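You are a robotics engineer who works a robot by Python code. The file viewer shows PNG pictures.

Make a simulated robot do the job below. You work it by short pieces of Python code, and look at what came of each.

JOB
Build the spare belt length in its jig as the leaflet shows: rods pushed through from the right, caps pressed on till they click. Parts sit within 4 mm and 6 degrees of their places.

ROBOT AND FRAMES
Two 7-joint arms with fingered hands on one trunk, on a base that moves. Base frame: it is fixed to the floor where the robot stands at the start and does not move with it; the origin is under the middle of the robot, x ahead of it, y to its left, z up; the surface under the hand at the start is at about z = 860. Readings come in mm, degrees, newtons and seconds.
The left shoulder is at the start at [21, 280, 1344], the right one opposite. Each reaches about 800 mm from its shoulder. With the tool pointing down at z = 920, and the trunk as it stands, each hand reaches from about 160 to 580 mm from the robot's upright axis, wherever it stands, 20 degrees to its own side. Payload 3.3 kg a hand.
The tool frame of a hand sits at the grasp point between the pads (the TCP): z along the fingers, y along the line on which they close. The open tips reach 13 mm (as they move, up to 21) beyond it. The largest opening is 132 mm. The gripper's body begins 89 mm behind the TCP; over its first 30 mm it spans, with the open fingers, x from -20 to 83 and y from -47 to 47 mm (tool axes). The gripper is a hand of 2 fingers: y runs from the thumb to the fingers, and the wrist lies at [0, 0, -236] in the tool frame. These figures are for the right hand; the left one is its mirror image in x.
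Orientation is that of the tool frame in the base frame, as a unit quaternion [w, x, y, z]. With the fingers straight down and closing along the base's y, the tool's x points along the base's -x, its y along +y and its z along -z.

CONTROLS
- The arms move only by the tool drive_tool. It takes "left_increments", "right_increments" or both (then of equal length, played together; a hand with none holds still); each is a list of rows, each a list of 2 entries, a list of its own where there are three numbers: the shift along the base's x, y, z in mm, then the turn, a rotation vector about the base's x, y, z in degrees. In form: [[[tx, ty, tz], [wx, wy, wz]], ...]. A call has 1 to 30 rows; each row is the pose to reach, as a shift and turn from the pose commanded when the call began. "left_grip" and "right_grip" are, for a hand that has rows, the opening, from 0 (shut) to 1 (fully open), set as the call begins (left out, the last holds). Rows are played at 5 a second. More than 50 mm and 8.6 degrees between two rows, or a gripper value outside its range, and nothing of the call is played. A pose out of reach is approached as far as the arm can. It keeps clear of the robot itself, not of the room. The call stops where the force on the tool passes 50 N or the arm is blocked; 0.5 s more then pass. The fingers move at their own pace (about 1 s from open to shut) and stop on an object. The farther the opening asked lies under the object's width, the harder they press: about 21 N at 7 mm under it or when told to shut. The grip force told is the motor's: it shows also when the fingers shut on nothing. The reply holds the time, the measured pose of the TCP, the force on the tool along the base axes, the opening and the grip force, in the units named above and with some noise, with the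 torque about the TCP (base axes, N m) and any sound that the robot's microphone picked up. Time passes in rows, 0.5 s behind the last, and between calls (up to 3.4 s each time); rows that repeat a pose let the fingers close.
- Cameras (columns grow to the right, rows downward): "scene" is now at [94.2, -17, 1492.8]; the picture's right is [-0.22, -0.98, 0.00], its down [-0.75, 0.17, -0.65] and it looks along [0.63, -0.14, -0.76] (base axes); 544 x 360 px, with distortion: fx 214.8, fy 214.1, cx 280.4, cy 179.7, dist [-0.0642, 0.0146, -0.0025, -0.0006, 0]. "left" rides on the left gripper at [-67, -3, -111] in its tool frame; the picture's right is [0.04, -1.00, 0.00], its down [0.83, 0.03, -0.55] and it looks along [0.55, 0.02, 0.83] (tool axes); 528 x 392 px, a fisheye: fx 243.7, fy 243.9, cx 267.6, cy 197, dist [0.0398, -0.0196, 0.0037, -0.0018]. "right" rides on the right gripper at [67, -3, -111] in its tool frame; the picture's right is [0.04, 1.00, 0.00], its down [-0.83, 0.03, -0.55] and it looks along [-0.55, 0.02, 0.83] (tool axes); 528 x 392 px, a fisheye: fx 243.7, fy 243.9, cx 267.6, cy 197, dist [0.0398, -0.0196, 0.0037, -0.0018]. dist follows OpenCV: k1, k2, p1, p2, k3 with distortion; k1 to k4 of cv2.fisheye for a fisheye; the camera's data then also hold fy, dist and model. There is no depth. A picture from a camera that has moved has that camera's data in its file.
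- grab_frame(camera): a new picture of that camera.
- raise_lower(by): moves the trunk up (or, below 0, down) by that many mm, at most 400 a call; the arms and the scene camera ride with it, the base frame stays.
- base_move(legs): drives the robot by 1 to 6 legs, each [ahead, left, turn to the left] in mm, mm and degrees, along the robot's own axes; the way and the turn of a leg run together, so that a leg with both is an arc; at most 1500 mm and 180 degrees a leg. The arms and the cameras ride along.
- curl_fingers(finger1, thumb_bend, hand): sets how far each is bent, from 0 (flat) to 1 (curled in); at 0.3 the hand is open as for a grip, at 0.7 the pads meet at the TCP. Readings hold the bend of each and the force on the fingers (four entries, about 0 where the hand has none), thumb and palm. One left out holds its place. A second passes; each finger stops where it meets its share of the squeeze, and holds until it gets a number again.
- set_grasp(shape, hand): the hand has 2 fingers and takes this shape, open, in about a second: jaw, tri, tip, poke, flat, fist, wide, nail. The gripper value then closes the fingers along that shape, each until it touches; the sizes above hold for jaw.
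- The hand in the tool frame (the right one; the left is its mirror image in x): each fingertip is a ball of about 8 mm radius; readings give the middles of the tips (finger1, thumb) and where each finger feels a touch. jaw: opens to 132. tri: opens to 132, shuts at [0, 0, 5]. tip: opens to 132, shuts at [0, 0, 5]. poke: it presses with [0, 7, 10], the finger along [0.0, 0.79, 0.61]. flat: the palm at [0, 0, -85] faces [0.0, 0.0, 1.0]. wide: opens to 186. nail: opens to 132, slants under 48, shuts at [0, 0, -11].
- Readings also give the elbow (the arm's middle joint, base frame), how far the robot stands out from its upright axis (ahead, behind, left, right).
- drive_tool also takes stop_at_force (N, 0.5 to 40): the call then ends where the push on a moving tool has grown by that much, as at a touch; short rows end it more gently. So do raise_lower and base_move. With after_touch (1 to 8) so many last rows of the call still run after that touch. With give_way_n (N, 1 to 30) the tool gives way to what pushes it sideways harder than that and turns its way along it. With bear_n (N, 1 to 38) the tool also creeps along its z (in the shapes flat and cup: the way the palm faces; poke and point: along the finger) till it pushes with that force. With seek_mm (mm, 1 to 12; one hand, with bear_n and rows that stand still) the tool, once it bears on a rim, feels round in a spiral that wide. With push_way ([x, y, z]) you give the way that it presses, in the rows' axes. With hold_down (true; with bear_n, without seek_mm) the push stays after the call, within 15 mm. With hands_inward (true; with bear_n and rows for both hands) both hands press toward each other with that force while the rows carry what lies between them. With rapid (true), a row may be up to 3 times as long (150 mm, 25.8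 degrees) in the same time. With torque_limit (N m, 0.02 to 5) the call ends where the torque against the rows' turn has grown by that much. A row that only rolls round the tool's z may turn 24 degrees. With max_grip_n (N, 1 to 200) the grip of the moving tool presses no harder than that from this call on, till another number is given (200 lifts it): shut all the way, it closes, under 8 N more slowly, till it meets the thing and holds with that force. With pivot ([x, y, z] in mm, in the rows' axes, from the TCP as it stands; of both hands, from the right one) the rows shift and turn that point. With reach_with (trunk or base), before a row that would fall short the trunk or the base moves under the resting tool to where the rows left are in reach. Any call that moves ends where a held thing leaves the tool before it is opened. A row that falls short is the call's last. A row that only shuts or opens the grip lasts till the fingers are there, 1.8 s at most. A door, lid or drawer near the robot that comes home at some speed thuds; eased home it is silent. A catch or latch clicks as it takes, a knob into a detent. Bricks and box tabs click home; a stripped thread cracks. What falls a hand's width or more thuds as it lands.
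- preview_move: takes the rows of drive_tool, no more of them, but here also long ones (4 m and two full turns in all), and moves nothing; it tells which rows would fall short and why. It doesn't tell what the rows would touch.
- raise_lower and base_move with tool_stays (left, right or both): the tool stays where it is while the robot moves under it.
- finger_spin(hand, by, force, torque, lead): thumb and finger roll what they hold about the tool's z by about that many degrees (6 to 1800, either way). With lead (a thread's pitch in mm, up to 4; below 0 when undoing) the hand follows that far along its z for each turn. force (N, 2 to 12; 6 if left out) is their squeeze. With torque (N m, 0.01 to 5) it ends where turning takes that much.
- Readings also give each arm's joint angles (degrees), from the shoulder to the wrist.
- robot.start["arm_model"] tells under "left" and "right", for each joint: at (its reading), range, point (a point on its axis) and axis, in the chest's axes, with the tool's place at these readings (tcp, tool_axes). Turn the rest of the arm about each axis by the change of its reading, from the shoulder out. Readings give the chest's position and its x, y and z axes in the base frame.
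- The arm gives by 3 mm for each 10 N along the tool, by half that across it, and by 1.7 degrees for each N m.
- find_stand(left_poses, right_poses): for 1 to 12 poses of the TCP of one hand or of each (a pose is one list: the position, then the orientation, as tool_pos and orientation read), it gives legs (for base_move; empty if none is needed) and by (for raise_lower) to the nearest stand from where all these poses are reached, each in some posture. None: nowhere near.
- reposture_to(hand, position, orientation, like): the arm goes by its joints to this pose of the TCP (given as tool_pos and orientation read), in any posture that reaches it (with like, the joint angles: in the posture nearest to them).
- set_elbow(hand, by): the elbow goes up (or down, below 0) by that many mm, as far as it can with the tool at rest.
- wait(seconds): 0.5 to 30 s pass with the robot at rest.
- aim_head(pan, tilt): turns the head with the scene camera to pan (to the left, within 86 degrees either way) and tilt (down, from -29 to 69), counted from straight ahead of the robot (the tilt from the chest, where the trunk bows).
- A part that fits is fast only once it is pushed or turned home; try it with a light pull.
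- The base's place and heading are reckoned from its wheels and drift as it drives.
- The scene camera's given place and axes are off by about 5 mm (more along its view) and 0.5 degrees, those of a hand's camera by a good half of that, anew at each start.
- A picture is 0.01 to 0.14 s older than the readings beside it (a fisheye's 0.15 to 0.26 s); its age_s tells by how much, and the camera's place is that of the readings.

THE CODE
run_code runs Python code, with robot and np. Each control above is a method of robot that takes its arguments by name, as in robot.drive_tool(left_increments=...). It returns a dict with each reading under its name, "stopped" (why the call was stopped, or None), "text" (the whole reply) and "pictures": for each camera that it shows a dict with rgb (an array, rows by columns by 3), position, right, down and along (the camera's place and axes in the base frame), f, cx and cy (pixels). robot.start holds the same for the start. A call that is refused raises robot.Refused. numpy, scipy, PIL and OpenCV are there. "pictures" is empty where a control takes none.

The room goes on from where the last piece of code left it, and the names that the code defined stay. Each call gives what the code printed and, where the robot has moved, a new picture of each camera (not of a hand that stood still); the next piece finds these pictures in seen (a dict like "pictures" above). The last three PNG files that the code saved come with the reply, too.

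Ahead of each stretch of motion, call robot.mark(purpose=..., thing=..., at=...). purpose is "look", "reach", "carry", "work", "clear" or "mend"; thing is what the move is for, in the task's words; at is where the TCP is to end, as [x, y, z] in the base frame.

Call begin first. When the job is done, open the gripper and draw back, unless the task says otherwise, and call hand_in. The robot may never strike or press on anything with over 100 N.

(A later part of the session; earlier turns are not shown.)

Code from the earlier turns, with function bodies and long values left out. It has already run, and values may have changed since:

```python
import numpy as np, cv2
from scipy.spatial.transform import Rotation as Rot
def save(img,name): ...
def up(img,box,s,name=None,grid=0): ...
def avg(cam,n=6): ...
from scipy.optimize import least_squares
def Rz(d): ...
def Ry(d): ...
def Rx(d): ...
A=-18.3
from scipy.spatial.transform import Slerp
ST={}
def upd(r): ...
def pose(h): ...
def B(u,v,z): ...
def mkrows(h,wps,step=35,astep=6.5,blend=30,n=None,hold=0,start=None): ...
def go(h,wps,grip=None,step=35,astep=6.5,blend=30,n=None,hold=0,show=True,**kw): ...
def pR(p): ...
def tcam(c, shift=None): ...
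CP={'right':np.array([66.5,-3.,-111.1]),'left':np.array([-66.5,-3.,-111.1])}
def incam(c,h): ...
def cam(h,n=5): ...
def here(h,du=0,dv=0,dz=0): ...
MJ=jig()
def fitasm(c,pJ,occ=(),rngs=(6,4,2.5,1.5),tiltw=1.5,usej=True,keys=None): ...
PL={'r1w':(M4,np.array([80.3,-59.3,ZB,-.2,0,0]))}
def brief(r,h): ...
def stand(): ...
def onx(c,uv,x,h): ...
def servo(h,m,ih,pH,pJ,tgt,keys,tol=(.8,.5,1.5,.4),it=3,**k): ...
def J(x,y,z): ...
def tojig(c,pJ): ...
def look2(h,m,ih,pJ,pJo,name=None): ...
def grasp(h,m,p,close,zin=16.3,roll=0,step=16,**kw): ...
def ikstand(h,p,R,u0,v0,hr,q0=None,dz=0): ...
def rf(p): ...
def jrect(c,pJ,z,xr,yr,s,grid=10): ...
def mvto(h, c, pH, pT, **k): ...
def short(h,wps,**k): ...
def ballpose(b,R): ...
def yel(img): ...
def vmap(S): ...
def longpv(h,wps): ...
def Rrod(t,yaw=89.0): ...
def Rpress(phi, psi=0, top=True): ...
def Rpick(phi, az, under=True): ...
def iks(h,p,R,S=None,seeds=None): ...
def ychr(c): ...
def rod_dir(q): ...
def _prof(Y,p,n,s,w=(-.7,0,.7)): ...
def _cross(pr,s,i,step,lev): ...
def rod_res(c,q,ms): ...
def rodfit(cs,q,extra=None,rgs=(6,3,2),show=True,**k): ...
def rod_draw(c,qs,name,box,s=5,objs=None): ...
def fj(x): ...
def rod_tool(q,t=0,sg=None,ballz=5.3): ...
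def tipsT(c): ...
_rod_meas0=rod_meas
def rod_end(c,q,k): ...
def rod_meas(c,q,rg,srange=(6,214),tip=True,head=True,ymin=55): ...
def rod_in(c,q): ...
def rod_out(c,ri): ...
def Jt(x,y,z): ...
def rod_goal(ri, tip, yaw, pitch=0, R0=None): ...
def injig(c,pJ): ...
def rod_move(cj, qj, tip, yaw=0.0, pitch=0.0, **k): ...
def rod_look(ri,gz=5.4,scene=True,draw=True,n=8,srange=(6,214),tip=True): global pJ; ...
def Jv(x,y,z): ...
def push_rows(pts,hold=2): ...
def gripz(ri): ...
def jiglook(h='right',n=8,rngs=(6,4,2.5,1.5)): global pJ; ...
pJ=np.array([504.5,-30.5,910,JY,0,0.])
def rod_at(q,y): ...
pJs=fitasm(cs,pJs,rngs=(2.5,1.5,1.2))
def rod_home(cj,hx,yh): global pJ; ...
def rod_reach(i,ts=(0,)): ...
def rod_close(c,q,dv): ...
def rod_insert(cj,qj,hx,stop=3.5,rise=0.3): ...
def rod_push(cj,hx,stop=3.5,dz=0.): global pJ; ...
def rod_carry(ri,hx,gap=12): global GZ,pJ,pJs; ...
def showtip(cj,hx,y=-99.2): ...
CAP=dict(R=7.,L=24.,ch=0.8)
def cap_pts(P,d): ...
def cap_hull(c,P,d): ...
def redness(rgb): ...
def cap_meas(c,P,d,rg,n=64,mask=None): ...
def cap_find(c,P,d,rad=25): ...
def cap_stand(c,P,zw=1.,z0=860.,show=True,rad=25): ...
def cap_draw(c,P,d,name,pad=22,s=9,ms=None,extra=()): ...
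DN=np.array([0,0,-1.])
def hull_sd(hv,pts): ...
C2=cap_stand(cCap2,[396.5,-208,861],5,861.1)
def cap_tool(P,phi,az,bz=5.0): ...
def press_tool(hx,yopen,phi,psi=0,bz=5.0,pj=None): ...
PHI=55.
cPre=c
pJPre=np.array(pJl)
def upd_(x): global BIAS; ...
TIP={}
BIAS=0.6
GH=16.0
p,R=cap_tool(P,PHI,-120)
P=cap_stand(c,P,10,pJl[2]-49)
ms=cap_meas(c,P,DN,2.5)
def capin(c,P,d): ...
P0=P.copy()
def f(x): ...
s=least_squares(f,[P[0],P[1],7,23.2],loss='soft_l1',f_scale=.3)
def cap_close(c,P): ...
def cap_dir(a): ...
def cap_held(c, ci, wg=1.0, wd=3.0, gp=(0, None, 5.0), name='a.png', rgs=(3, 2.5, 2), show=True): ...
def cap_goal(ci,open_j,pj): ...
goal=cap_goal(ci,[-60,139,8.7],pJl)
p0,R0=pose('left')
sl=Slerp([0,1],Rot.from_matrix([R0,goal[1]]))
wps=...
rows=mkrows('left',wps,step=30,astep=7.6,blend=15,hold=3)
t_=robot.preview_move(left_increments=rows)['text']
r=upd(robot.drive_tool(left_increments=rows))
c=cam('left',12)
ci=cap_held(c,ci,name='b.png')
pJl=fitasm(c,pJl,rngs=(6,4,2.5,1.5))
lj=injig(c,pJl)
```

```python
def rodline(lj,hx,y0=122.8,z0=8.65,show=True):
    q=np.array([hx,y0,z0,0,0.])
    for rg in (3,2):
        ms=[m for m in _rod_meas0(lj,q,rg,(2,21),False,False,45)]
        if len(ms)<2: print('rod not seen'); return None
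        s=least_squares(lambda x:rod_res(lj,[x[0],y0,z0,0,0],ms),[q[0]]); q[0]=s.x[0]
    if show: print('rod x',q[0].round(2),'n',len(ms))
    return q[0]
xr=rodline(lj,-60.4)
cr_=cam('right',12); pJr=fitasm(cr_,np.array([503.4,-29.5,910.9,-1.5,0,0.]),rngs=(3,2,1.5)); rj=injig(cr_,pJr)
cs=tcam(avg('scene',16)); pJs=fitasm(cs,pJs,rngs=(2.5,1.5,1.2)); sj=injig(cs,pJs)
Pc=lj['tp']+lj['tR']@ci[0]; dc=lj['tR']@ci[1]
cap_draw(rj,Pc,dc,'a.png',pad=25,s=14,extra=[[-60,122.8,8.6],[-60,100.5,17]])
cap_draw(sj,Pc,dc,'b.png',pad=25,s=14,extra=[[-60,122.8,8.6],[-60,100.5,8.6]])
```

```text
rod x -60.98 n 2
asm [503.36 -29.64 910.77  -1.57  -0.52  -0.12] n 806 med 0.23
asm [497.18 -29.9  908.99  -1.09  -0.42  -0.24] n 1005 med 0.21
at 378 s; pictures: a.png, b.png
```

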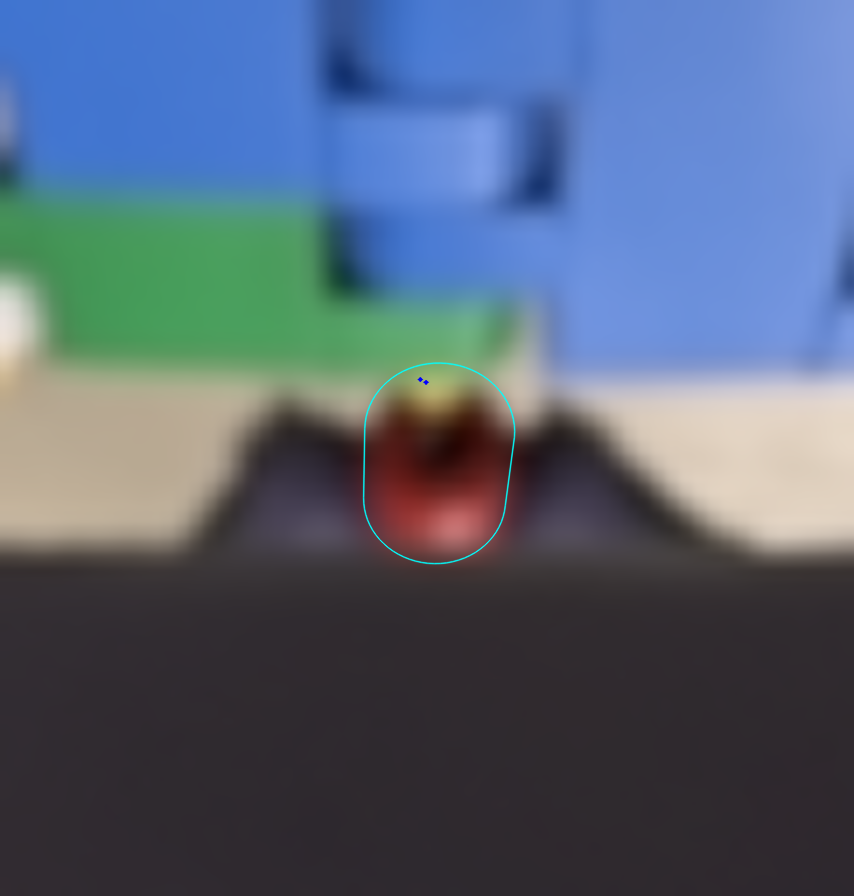

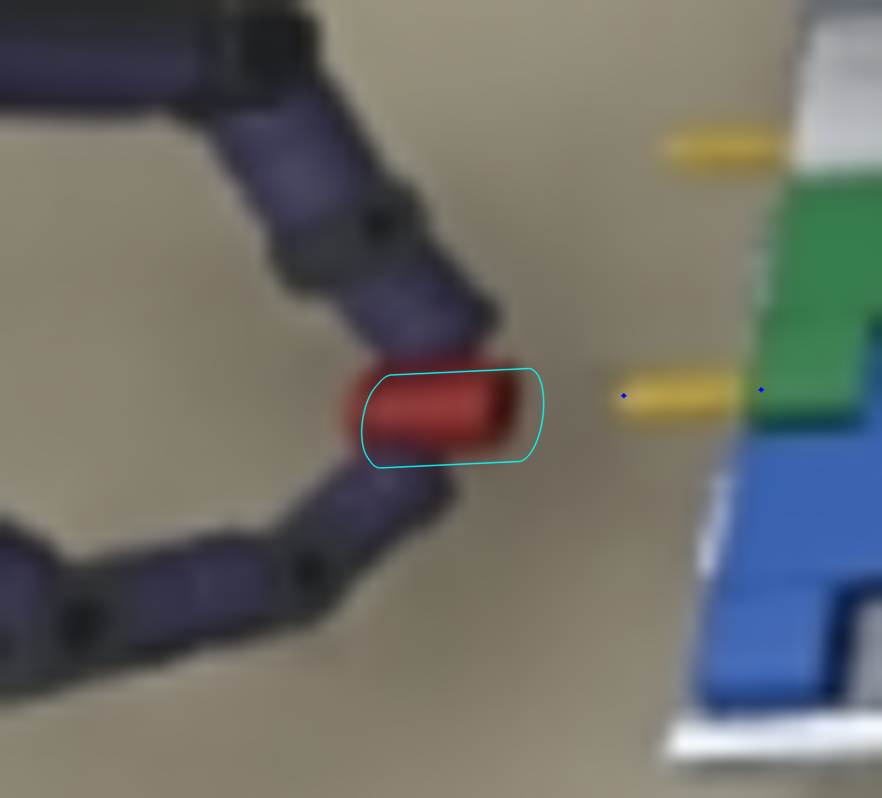

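```python
def cap_joint(lj,sj,rj,ci,hx,show=True):
    global BIAS
    Pc=lj['tp']+lj['tR']@ci[0]; dc=lj['tR']@ci[1]; v=np.array([hx,105,9])-lj['position']; v/=np.linalg.norm(v)
    e1=np.cross(v,[0,0,1.]); e1/=np.linalg.norm(e1); e2=np.cross(v,e1); x=np.zeros(3); b0=BIAS; BIAS=0.25
    for rg in (3,2.5):
        ms=cap_meas(sj,Pc+x,dc,rg,n=48)
        if len(ms)<6: print('cap not seen by scene camera'); BIAS=b0; return Pc,dc
        # the cap's long sides are partly hidden by the fingertips
        f=lambda x: np.r_[hull_sd(cap_hull(sj,Pc+x,dc),ms)*.6,x@e1/.4,x@e2/.3,x@v/3]
        s=least_squares(f,x,loss='soft_l1',f_scale=.5); x=s.x
    BIAS=b0
    if show: print('scene shift',x.round(2),'n',len(ms),'->',(Pc+x).round(2))
    cap_draw(sj,Pc+x,dc,'b.png',pad=20,s=14,ms=ms,extra=[[hx,122,8.6],[hx,100.5,8.6]])
    return Pc+x,dc
Pc,dc=cap_joint(lj,sj,rj,ci,-60.5)
for hx in (-60,-20,20,60):
    q=rodfit(sj,TIP[hx],extra=lambda x:[x[3]*3,x[4]*3,(x[2]-8.6)*5],rgs=(3,2),srange=(4,19),head=False,ymin=30)
cap_draw(rj,Pc,dc,'a.png',pad=25,s=14,extra=[[-60.5,122,8.6],[-60,100.5,17]])
```

```text
scene shift [0.98 2.77 0.96] n 48 -> [-61.2  141.59   8.98]
rod [-60.45 123.08   8.6    0.    -0.  ] n 5 med 0.02 ends [('t', np.float64(-0.0))] w 1.73 []
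rod [-20.17 123.3    8.6   -0.     0.  ] n 5 med 0.01 ends [('t', np.float64(0.0))] w 1.58 []
rod [ 22.09 124.59   8.6    0.    -0.  ] n 5 med 0.11 ends [('t', np.float64(-0.0))] w 1.33 []
rod [ 59.09 122.03   8.6   -0.     0.  ] n 5 med 0.02 ends [('t', np.float64(0.0))] w 1.65 []
at 378 s; pictures: b.png, a.png
```

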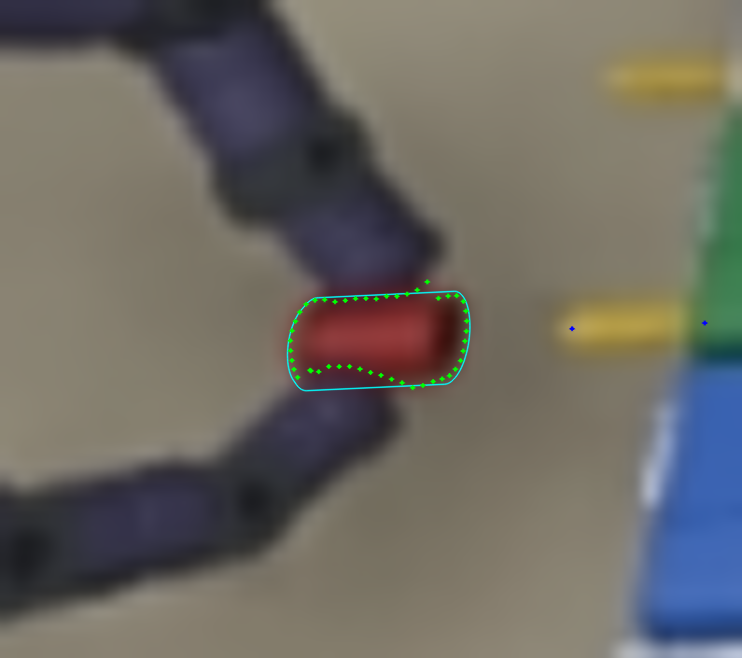

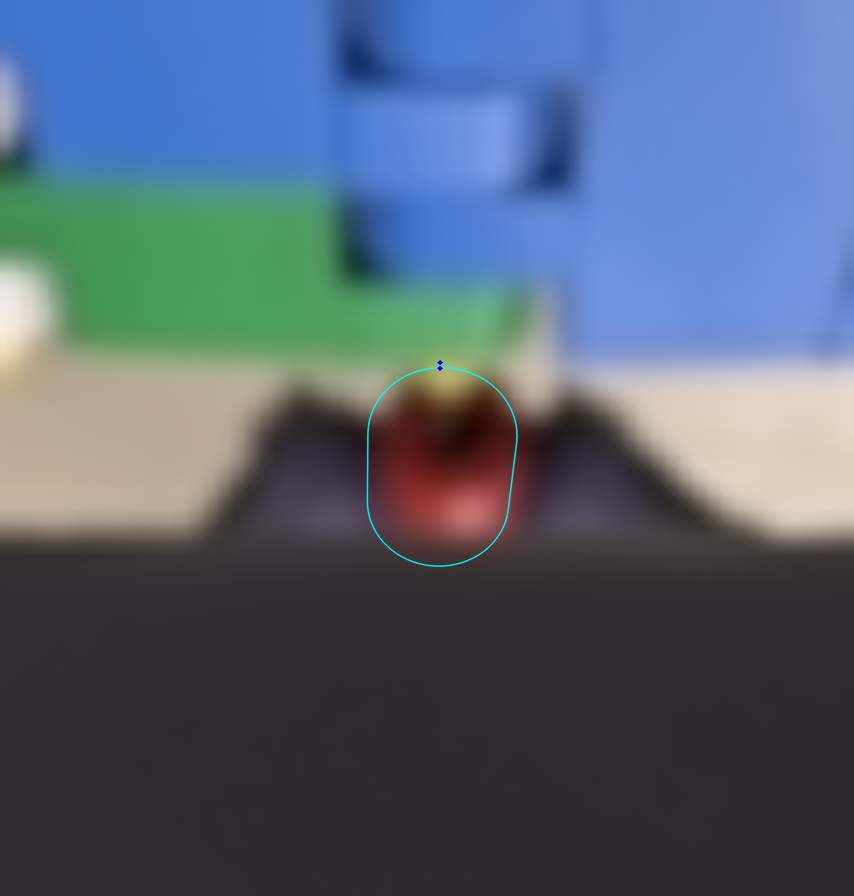

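```python
LB=np.array([0,2.6,0.9]); JL=-1.45
def Lv(x,y,z): return Rz(A+JL)@np.array([x,y,z],float)
def lrows(pts,hold=2):
    rows=[[[float(a) for a in Lv(*p)],[0,0,0]] for p in pts]; return rows+[rows[-1]]*hold
def cap_look(ci,hx,scene=True,n=10):
    global pJl,pJs
    c=cam('left',n); ci=cap_held(c,ci,name=None); p=np.array(pJl); p[4:]=0
    pJl=fitasm(c,p,rngs=(4,2.5,1.5)); lj=injig(c,pJl); Pc=lj['tp']+lj['tR']@ci[0]; dc=lj['tR']@ci[1]
    print('mouth in jig (hand camera)',Pc.round(2),'+bias',(Pc+LB).round(2),'dir',dc.round(3))
    if scene:
        cs=tcam(avg('scene',12)); pJs=fitasm(cs,pJs,rngs=(2.5,1.5,1.2)); sj=injig(cs,pJs); Pj,_=cap_joint(lj,sj,None,ci,hx)
    else: Pj=Pc+LB
    cap_draw(lj,Pc,dc,'a.png',pad=30,s=10,extra=[[hx,y,8.6] for y in (100.5,105,110,115,122)])
    return lj,ci,np.array([Pc[0],Pj[1],Pj[2]]),dc
robot.mark(purpose='work',thing='red cap',at=[float(x) for x in pose('left')[0]+Lv(1.2,-40,-0.3)])
r=upd(robot.drive_tool(left_increments=lrows([(0.9,-6,-0.2),(1.2,-12,-0.3),(1.2,-16,-0.3)],2))); brief(r,'left')
lj,ci,Pc,dc=cap_look(ci,-60.9)
```

```text
left uvz [448.2 114.7 921.4] ypr [-92.3 -34.1   0. ] F [-0.3 -0.4 -0.2] M [-0.01  0.01  0.  ] w 9.1 gf 12.0 tips [[-0.4, 13.1, 5.6], [0.4, -9.8, 4.5]] q [95.1, 56.3, -121.8, 120.1, -38.0, 10.6, -39.8]
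   stopped: None ['clock: 379.1']
cap in tool: grip [0.16 1.67 4.81] open end [13.56  1.22 13.53] phi 57.0 skew -1.6 n 36 med 0.17
asm [503.72 -29.36 909.99  -1.66  -0.45   0.05] n 475 med 0.25
mouth in jig (hand camera) [-61.   123.64   8.19] +bias [-61.   126.24   9.09] dir [ 0.016 -1.     0.019]
asm [497.19 -29.9  908.82  -1.11  -0.42  -0.21] n 1019 med 0.21
scene shift [0.67 2.07 0.8 ] n 48 -> [-60.33 125.71   8.98]
at 379 s; pictures: scene, left, b.png, a.png
```

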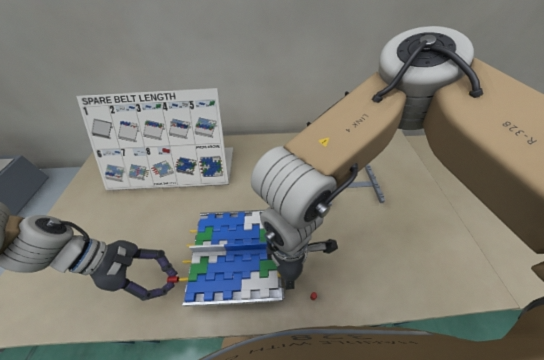

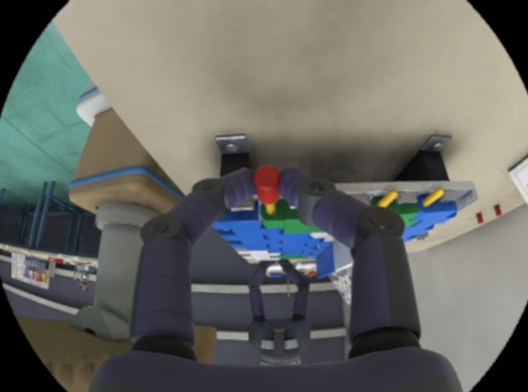

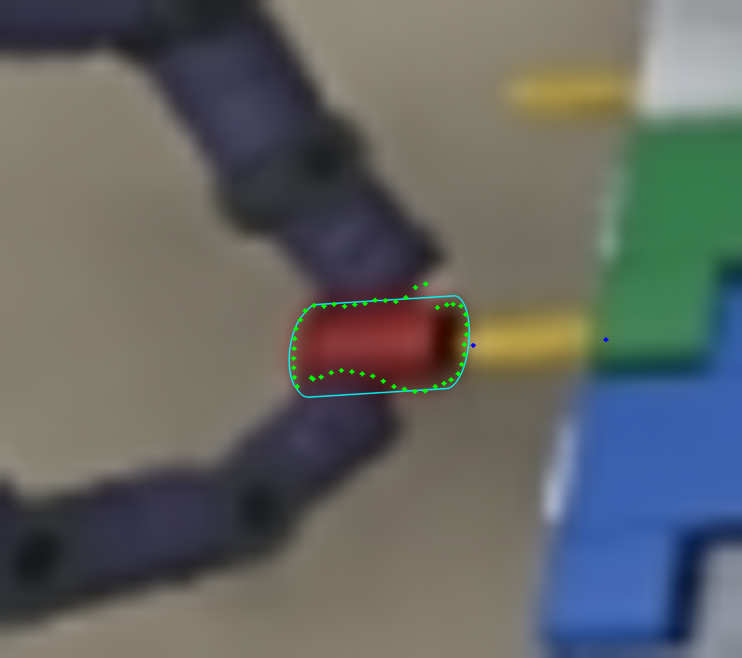

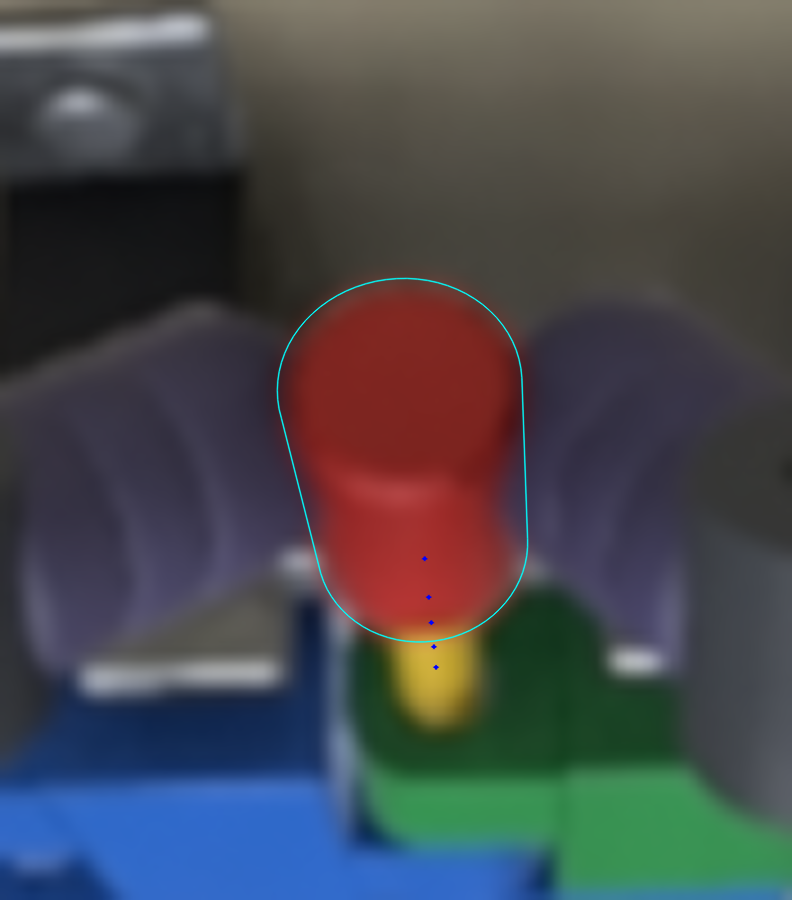

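```python
pts=[(0.1,-y,-0.3) for y in (2,4,6,9,13,17,20,23,26)]
r=upd(robot.drive_tool(left_increments=lrows(pts,2),stop_at_force=5)); brief(r,'both'); print(r.get('left_touch'))
lj,ci,Pc,dc=cap_look(ci,-60.9)
```

```text
left uvz [448.   93.6 921.5] ypr [-92.3 -34.   -0. ] F [0.5 3.2 0.1] M [ 0.01 -0.01  0.02] w 9.1 gf 12.1 tips [[0.3, 13.8, 4.7], [0.4, -9.8, 4.5]] q [93.6, 53.1, -120.3, 121.6, -37.3, 7.5, -36.1]
right uvz [ 441.  -149.9  923.3] ypr [88.9 -0.1  0.3] F [ 0.3 -3.3 -0.2] M [-0.01  0.02 -0.01] w 0.3 gf 11.5 tips [[-0.2, 4.8, 5.6], [0.4, -4.6, 5.5]] q [99.2, -2.9, -109.9, 118.5, -67.8, -2.0, 38.4]
   stopped: stopped in row 10 (left hand): the force on the tool changed by as much as was asked; the commanded pose now lies on the row's line, as far along as the tool got ['clock: 381.6', 'heard: snap', "stopped in row 10 (left hand): the force on the tool changed by as much as was asked; the commanded pose now lies on the row's line, as far along as the tool got"]
[[-0.5, 7.8, 5.1], [0.1, -5.2, 3.7]]
cap in tool: grip [0.07 1.59 4.89] open end [13.76  1.27 13.17] phi 58.8 skew -1.1 n 27 med 0.04
asm [504.21 -29.53 909.78  -1.19  -0.49   0.02] n 469 med 0.26
mouth in jig (hand camera) [-60.36 103.19   8.97] +bias [-60.36 105.79   9.87] dir [ 0.001 -0.999  0.049]
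asm [497.21 -29.9  909.2   -1.1   -0.51  -0.3 ] n 1010 med 0.22
scene shift [0.11 2.25 0.97] n 48 -> [-60.25 105.44   9.93]
at 382 s; pictures: scene, left, b.png, a.png
```

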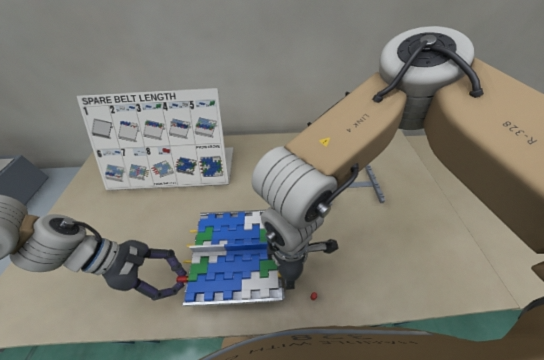

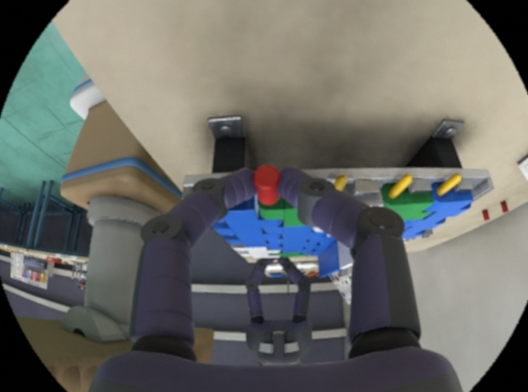

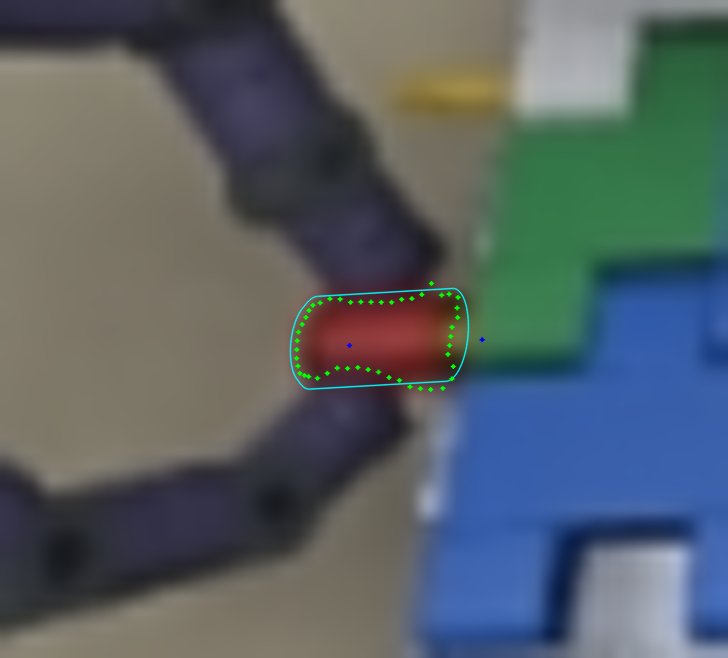

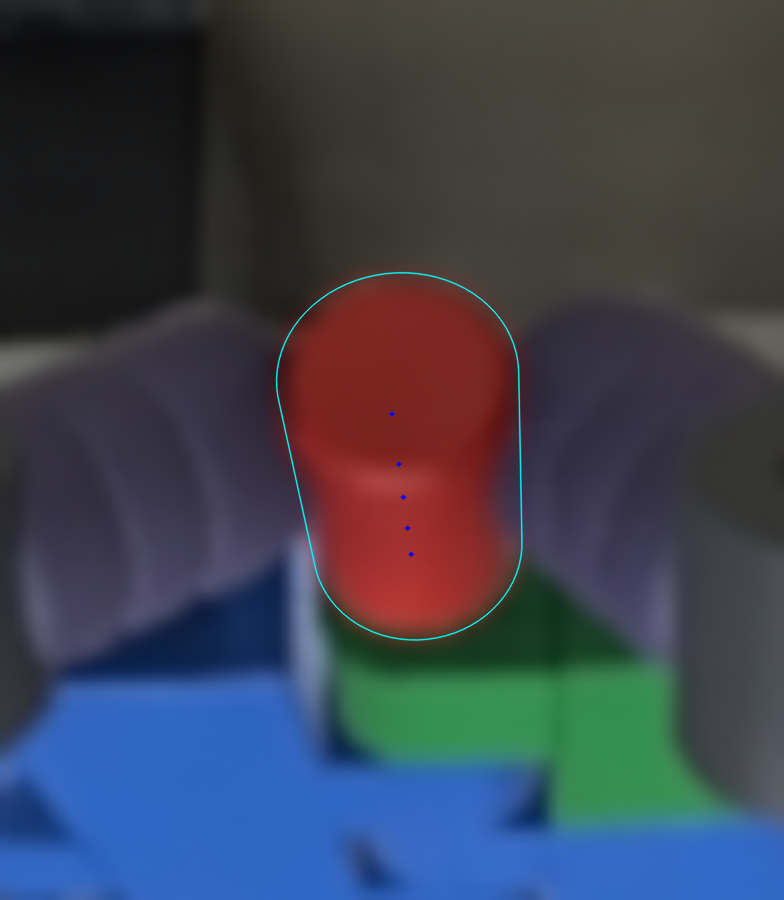

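```python
def span(tag):
    global pJr,pJs
    cr_=cam('right',10); pJr=fitasm(cr_,pJr,rngs=(3,2,1.5)); rj=injig(cr_,pJr)
    cl_=cam('left',10); p=np.array(pJl); p[4:]=0; p=fitasm(cl_,p,rngs=(4,2.5,1.5)); lj=injig(cl_,p); c2=cap_held(cl_,ci,name=None,show=False)
    print(tag,'right tcp',rj['tp'].round(2),'mouth',(lj['tp']+lj['tR']@c2[0]).round(2),'grip in tool',(c2[0]-GH*c2[1]).round(2))
    return rj,lj
rj0,lj0=span('before'); s_a=tcam(avg('scene',24))
r=upd(robot.drive_tool(left_increments=lrows([(0,0,0),(0,-1.5,0),(0,-3,0),(0,-4.5,0),(0,-6,0)],3),left_grip=0.0,max_grip_n=20,stop_at_force=10)); brief(r,'both'); print(r.get('left_touch'))
rj1,lj1=span('after'); s_b=tcam(avg('scene',24))
save(np.vstack([up(s_a['rgb'],(165,268,215,292),20),up(s_b['rgb'],(165,268,215,292),20)]),'a.png')
save(np.hstack([up(rj0['rgb'],(235,170,305,240),8),up(rj1['rgb'],(235,170,305,240),8)]),'b.png')
```

```text
asm [503.21 -29.43 910.72  -1.55  -0.56  -0.06] n 797 med 0.22
asm [504.23 -29.58 909.78  -1.17  -0.5    0.01] n 474 med 0.26
before right tcp [ -58.83 -122.14   13.04] mouth [-60.35 103.24   8.99] grip in tool [0.08 1.57 4.91]
left uvz [447.9  88.4 921.3] ypr [-92.2 -34.   -0.2] F [ 0.1  7.4 -0. ] M [-0.    0.04  0.  ] w 9.6 gf 20.1 tips [[0.7, 12.2, 4.2], [0.4, -9.8, 4.5]] q [93.4, 52.4, -120.0, 121.7, -37.4, 6.9, -35.4]
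right uvz [ 441.2 -153.   922.2] ypr [88.9  0.1  0.2] F [-0.4 -7.2  0.5] M [-0.04 -0.03  0.02] w 0.3 gf 12.0 tips [[-0.2, 4.8, 5.6], [0.4, -4.6, 5.5]] q [99.2, -2.8, -109.9, 118.7, -68.0, -1.9, 38.4]
   stopped: None ['clock: 383.4']
[[-0.1, 7.5, 4.2], [0.2, -4.8, 3.7]]
asm [503.4  -30.91 909.85  -1.53  -0.64  -0.06] n 789 med 0.22
asm [503.34 -31.36 910.41  -1.5   -0.36  -0.1 ] n 480 med 0.25
after right tcp [ -58.83 -123.74   12.88] mouth [-60.33  99.57   8.46] grip in tool [0.03 1.66 4.87]
at 383 s; pictures: scene, left, a.png, b.png
```

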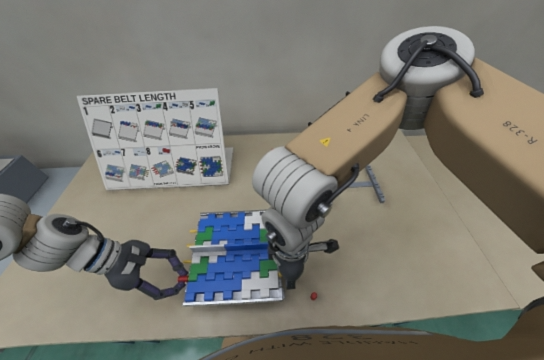

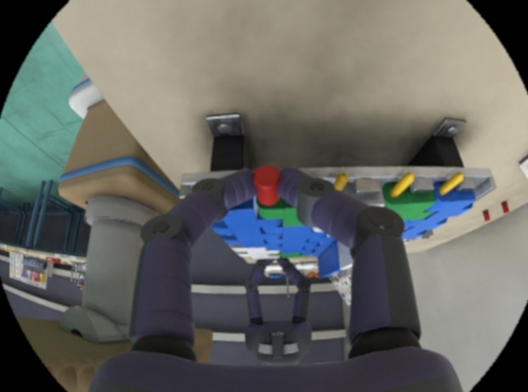

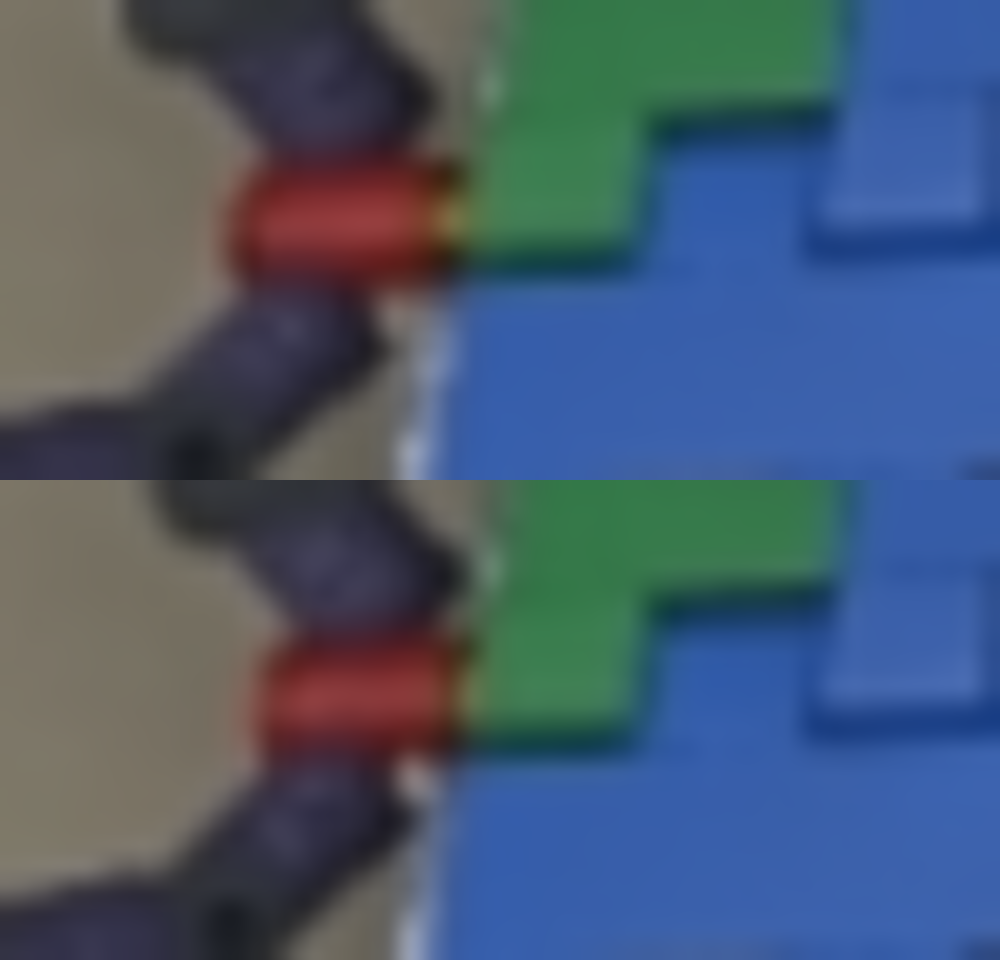

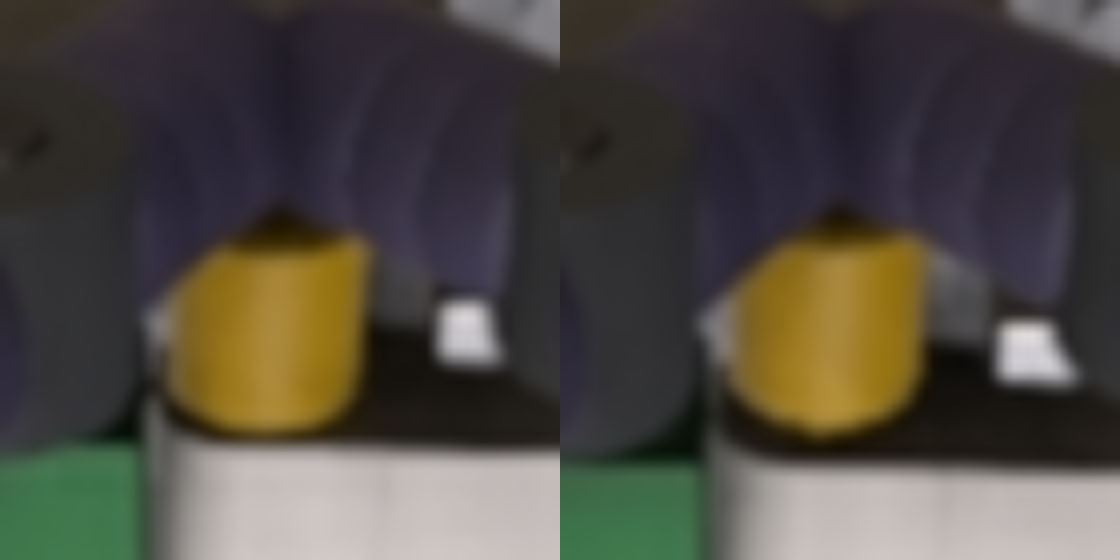

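```python
import inspect
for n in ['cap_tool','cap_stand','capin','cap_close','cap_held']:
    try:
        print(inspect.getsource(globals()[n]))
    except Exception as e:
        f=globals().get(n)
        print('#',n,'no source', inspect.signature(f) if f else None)
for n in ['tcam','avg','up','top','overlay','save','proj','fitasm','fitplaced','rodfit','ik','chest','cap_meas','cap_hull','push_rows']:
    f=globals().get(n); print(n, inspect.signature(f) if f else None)
print(C2, TIP, pJ,pJl,pJr,pJs, stand())
print({k:v for k,v in ST.items() if k not in('pictures','text')})
```

```text
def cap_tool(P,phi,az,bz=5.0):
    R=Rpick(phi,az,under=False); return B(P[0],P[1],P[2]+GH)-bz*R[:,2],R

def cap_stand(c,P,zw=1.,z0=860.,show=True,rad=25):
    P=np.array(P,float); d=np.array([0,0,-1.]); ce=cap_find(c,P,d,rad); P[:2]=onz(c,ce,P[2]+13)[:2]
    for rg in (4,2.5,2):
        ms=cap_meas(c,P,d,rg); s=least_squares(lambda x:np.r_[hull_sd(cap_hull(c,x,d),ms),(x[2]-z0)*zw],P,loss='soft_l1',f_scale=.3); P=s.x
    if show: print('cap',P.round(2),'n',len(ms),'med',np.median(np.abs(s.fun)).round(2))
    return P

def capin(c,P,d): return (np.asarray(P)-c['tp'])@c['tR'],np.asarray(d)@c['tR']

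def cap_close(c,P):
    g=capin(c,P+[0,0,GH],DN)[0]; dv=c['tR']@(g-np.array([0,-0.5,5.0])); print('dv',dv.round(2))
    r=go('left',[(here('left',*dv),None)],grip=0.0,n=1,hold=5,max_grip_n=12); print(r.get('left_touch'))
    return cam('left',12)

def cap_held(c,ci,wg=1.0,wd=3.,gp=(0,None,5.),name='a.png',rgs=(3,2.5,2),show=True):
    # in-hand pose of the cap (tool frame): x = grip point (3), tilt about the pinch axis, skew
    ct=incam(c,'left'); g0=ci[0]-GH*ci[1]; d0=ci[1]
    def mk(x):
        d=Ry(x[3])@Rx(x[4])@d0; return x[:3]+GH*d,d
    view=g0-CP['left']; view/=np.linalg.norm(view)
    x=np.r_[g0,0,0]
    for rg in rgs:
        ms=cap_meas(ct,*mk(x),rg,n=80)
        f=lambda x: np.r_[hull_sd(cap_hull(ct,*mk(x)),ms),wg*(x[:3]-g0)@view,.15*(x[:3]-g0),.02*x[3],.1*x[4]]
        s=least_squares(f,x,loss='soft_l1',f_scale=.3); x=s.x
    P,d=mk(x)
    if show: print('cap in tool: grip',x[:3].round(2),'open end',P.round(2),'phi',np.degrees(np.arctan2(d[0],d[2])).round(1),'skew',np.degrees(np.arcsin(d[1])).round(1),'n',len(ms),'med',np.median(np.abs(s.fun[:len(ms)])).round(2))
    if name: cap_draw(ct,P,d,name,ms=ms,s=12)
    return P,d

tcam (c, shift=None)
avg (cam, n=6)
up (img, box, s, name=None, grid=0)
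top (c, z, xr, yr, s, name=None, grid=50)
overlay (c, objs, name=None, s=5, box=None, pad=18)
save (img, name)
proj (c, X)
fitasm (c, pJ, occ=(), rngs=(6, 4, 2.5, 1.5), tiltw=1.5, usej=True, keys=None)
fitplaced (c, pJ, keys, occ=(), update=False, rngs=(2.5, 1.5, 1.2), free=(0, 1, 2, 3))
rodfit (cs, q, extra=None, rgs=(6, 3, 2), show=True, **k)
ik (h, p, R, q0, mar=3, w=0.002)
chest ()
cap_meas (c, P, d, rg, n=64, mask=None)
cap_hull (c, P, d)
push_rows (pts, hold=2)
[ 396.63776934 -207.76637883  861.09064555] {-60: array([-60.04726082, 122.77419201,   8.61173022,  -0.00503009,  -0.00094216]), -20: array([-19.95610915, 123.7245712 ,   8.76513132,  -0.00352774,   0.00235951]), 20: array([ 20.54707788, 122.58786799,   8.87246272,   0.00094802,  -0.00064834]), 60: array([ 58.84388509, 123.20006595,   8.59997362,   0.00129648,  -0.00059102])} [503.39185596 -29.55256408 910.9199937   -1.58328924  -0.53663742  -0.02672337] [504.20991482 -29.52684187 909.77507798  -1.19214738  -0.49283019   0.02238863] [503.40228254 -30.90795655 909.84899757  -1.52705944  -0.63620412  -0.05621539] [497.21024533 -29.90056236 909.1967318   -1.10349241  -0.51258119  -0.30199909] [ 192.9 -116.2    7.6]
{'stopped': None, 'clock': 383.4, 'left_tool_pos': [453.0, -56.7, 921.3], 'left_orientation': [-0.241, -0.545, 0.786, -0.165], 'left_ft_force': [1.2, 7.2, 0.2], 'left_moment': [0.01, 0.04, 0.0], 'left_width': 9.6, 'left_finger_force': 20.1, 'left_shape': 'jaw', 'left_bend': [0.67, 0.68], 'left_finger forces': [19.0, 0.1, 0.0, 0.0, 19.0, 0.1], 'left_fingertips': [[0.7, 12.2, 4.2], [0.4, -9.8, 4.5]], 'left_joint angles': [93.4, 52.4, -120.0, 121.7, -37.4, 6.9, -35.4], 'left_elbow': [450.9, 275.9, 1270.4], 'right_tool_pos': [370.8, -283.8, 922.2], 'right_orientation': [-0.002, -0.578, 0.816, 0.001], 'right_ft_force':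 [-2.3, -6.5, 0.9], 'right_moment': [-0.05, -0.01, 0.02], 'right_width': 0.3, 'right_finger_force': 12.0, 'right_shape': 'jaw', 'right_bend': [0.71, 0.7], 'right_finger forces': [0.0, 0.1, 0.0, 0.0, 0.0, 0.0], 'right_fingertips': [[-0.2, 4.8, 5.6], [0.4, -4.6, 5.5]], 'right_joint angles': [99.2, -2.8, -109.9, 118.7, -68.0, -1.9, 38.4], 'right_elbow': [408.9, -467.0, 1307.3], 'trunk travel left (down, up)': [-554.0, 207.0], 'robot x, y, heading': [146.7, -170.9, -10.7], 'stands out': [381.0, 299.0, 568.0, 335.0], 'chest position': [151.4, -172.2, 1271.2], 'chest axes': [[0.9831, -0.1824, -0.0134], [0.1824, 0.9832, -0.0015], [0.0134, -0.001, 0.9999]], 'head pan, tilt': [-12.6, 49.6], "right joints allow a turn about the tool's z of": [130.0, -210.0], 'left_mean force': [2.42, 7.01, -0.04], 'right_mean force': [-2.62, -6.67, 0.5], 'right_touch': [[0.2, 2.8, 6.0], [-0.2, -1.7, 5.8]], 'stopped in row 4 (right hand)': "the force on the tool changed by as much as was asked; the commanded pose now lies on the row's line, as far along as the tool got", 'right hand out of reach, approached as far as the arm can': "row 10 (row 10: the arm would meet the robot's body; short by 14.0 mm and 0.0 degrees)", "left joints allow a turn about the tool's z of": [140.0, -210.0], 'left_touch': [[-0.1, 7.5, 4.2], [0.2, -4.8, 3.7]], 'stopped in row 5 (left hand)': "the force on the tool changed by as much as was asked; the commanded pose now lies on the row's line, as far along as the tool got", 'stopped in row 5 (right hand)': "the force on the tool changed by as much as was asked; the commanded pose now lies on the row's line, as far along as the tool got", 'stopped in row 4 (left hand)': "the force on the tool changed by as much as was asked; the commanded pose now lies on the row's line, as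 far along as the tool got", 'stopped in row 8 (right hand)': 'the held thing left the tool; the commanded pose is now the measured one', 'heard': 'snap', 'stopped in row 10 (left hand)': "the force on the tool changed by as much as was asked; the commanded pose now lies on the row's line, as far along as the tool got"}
at 383 s; pictures: none, as the robot has not moved
```

```python
from PIL import Image
for k,nm in (('scene','a.png'),('left','b.png'),('right','c.png')):
    c=robot.grab_frame(camera=k)['pictures'][k]
    Image.fromarray(np.asarray(c['rgb']).astype(np.uint8)).resize((c['rgb'].shape[1]*2,c['rgb'].shape[0]*2),Image.LANCZOS).save(nm)
```

```text
at 383 s; pictures: a.png, b.png, c.png
```

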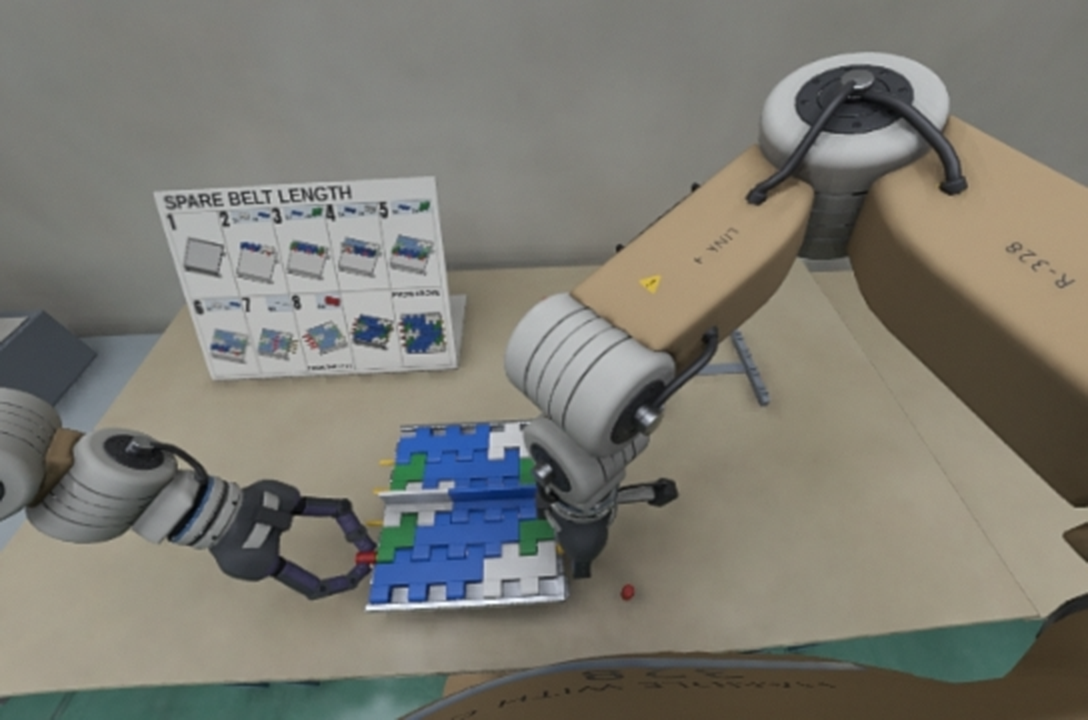

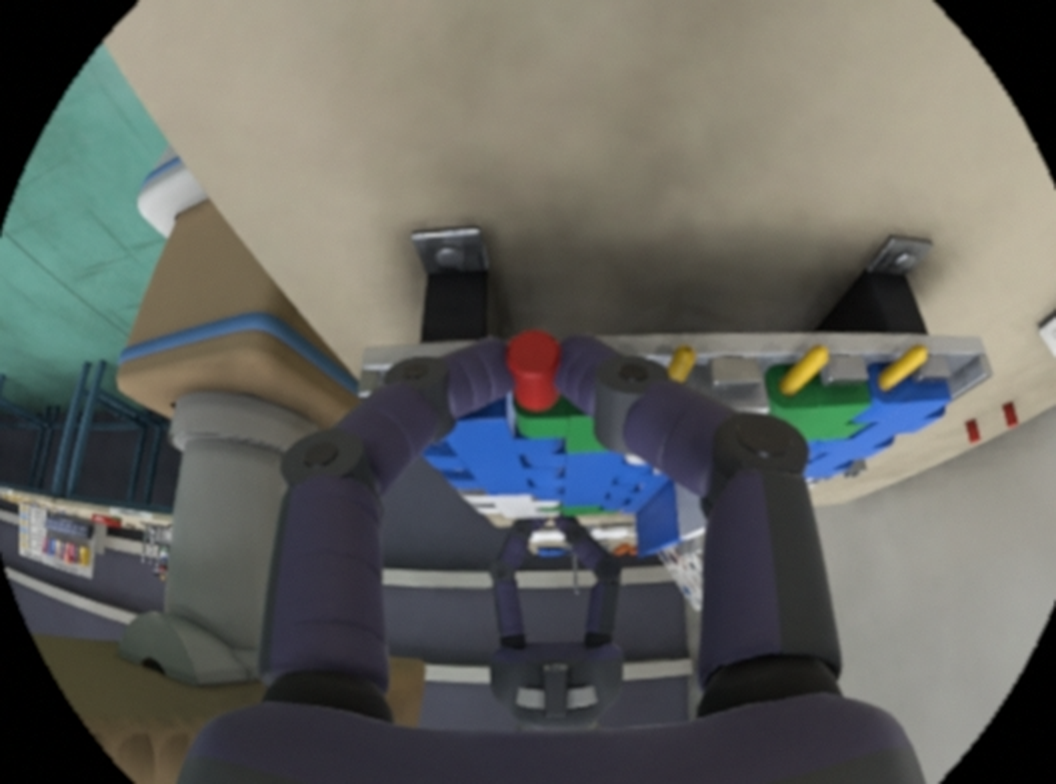

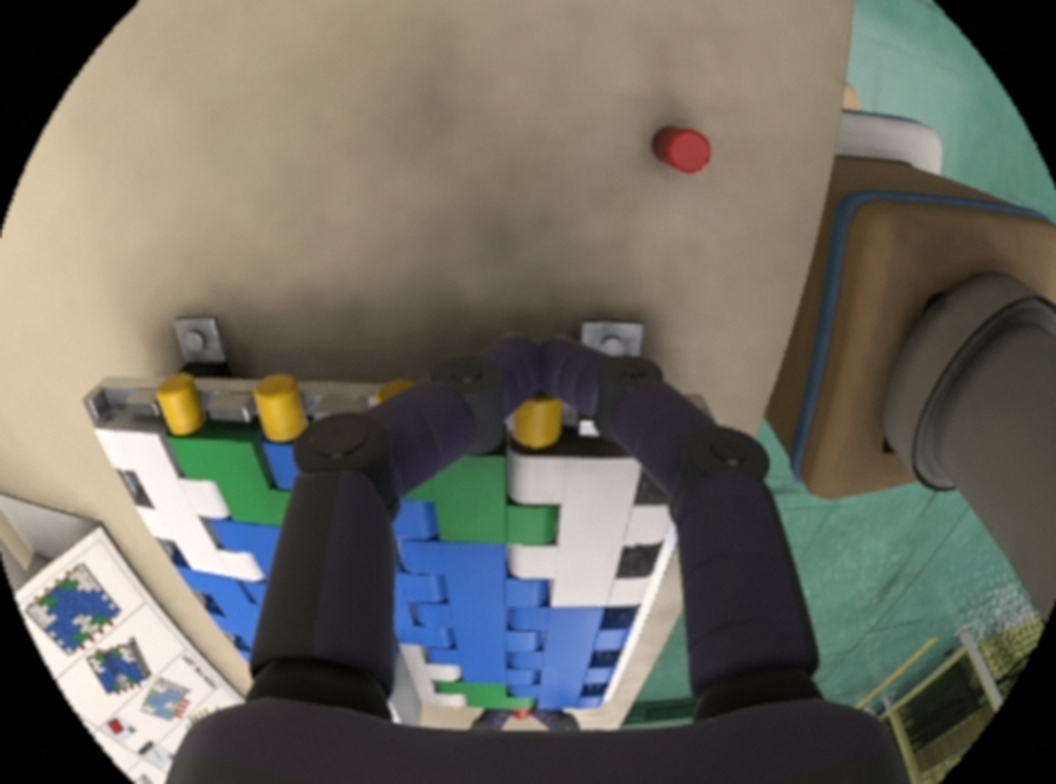

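```python
_=span('before pull')
robot.mark(purpose='work',thing='light pull on the first cap',at=[float(x) for x in pose('left')[0]+Lv(0,7,0)])
r=upd(robot.drive_tool(left_increments=lrows([(0,y,0) for y in (3,5,6.5,8)],hold=2),stop_at_force=10)); brief(r,'both')
rj,lj=span('after pull')
```

```text
asm [503.41 -30.9  909.85  -1.52  -0.64  -0.05] n 793 med 0.22
asm [503.38 -31.53 910.39  -1.46  -0.38  -0.1 ] n 490 med 0.25
before pull right tcp [ -58.86 -123.73   12.89] mouth [-60.32  99.79   8.49] grip in tool [0.02 1.68 4.88]
left uvz [447.9  94.2 921.7] ypr [-92.3 -34.1  -0.2] F [-0.4 -0.6 -0.2] M [-0.01  0.04  0.02] w 9.5 gf 20.4 tips [[0.7, 12.2, 4.2], [0.4, -9.8, 4.5]] q [93.5, 53.3, -120.1, 121.6, -37.4, 7.7, -36.4]
right uvz [ 440.3 -149.   923.9] ypr [88.9 -0.2  0.3] F [-0.5 -1.8 -0. ] M [ 0.01 -0.01  0.02] w 0.3 gf 12.3 tips [[-0.2, 4.8, 5.6], [0.4, -4.6, 5.5]] q [99.2, -2.9, -109.9, 118.5, -67.8, -1.9, 38.4]
   stopped: None ['clock: 384.8']
asm [503.09 -28.33 911.38  -1.33  -0.48   0.08] n 784 med 0.23
asm [504.12 -29.22 909.85  -1.18  -0.4   -0.02] n 464 med 0.25
after pull right tcp [ -59.82 -122.05   13.2 ] mouth [-60.32 103.34   9.49] grip in tool [0.32 1.51 4.79]
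at 385 s; pictures: scene, left
```

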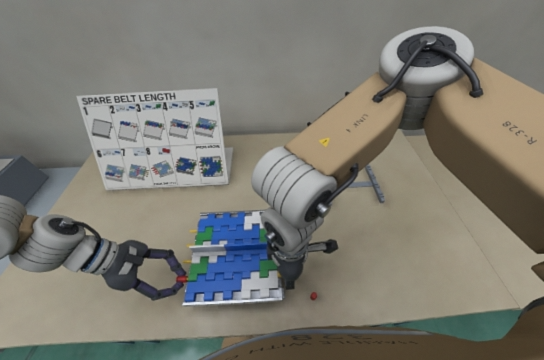

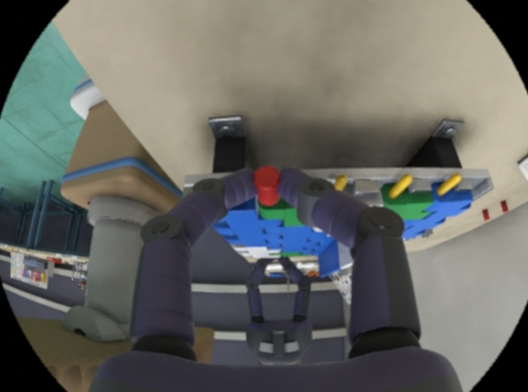

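```python
r=upd(robot.drive_tool(left_increments=lrows([(0,y,0) for y in (1.5,3,4)],hold=2),stop_at_force=2.5)); brief(r,'both')
rj,lj=span('after pull')
up(cam('right',8)['rgb'],(200,160,340,250),7,'c.png')
cs=avg('scene',12); up(cs['rgb'],(150,220,230,310),10,'a.png')
```

```text
left uvz [448.1  93.5 921.6] ypr [-92.3 -34.1  -0.2] F [ 0.2 -1.9 -0.5] M [-0.04  0.02  0.05] w 9.5 gf 20.2 tips [[0.7, 12.2, 4.2], [0.4, -9.8, 4.5]] q [93.3, 53.4, -120.1, 121.5, -37.4, 7.6, -36.6]
right uvz [ 440.3 -149.   923.9] ypr [88.9 -0.   0.3] F [-0.9 -1.4  0.1] M [-0.04 -0.03  0.01] w 0.3 gf 12.4 tips [[-0.2, 4.8, 5.6], [0.4, -4.6, 5.5]] q [99.2, -3.0, -109.9, 118.4, -67.9, -1.9, 38.4]
   stopped: stopped in row 2 (left hand): the force on the tool changed by as much as was asked; the commanded pose now lies on the row's line, as far along as the tool got ['clock: 385.8', "stopped in row 2 (left hand): the force on the tool changed by as much as was asked; the commanded pose now lies on the row's line, as far along as the tool got"]
asm [503.01 -28.45 911.21  -1.39  -0.54  -0.04] n 788 med 0.22
asm [504.31 -30.06 910.4   -1.27  -0.34   0.03] n 469 med 0.25
after pull right tcp [ -59.6  -122.01   13.16] mouth [-60.4  103.32   8.78] grip in tool [0.52 1.43 4.67]
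at 386 s; pictures: scene, c.png, a.png
```

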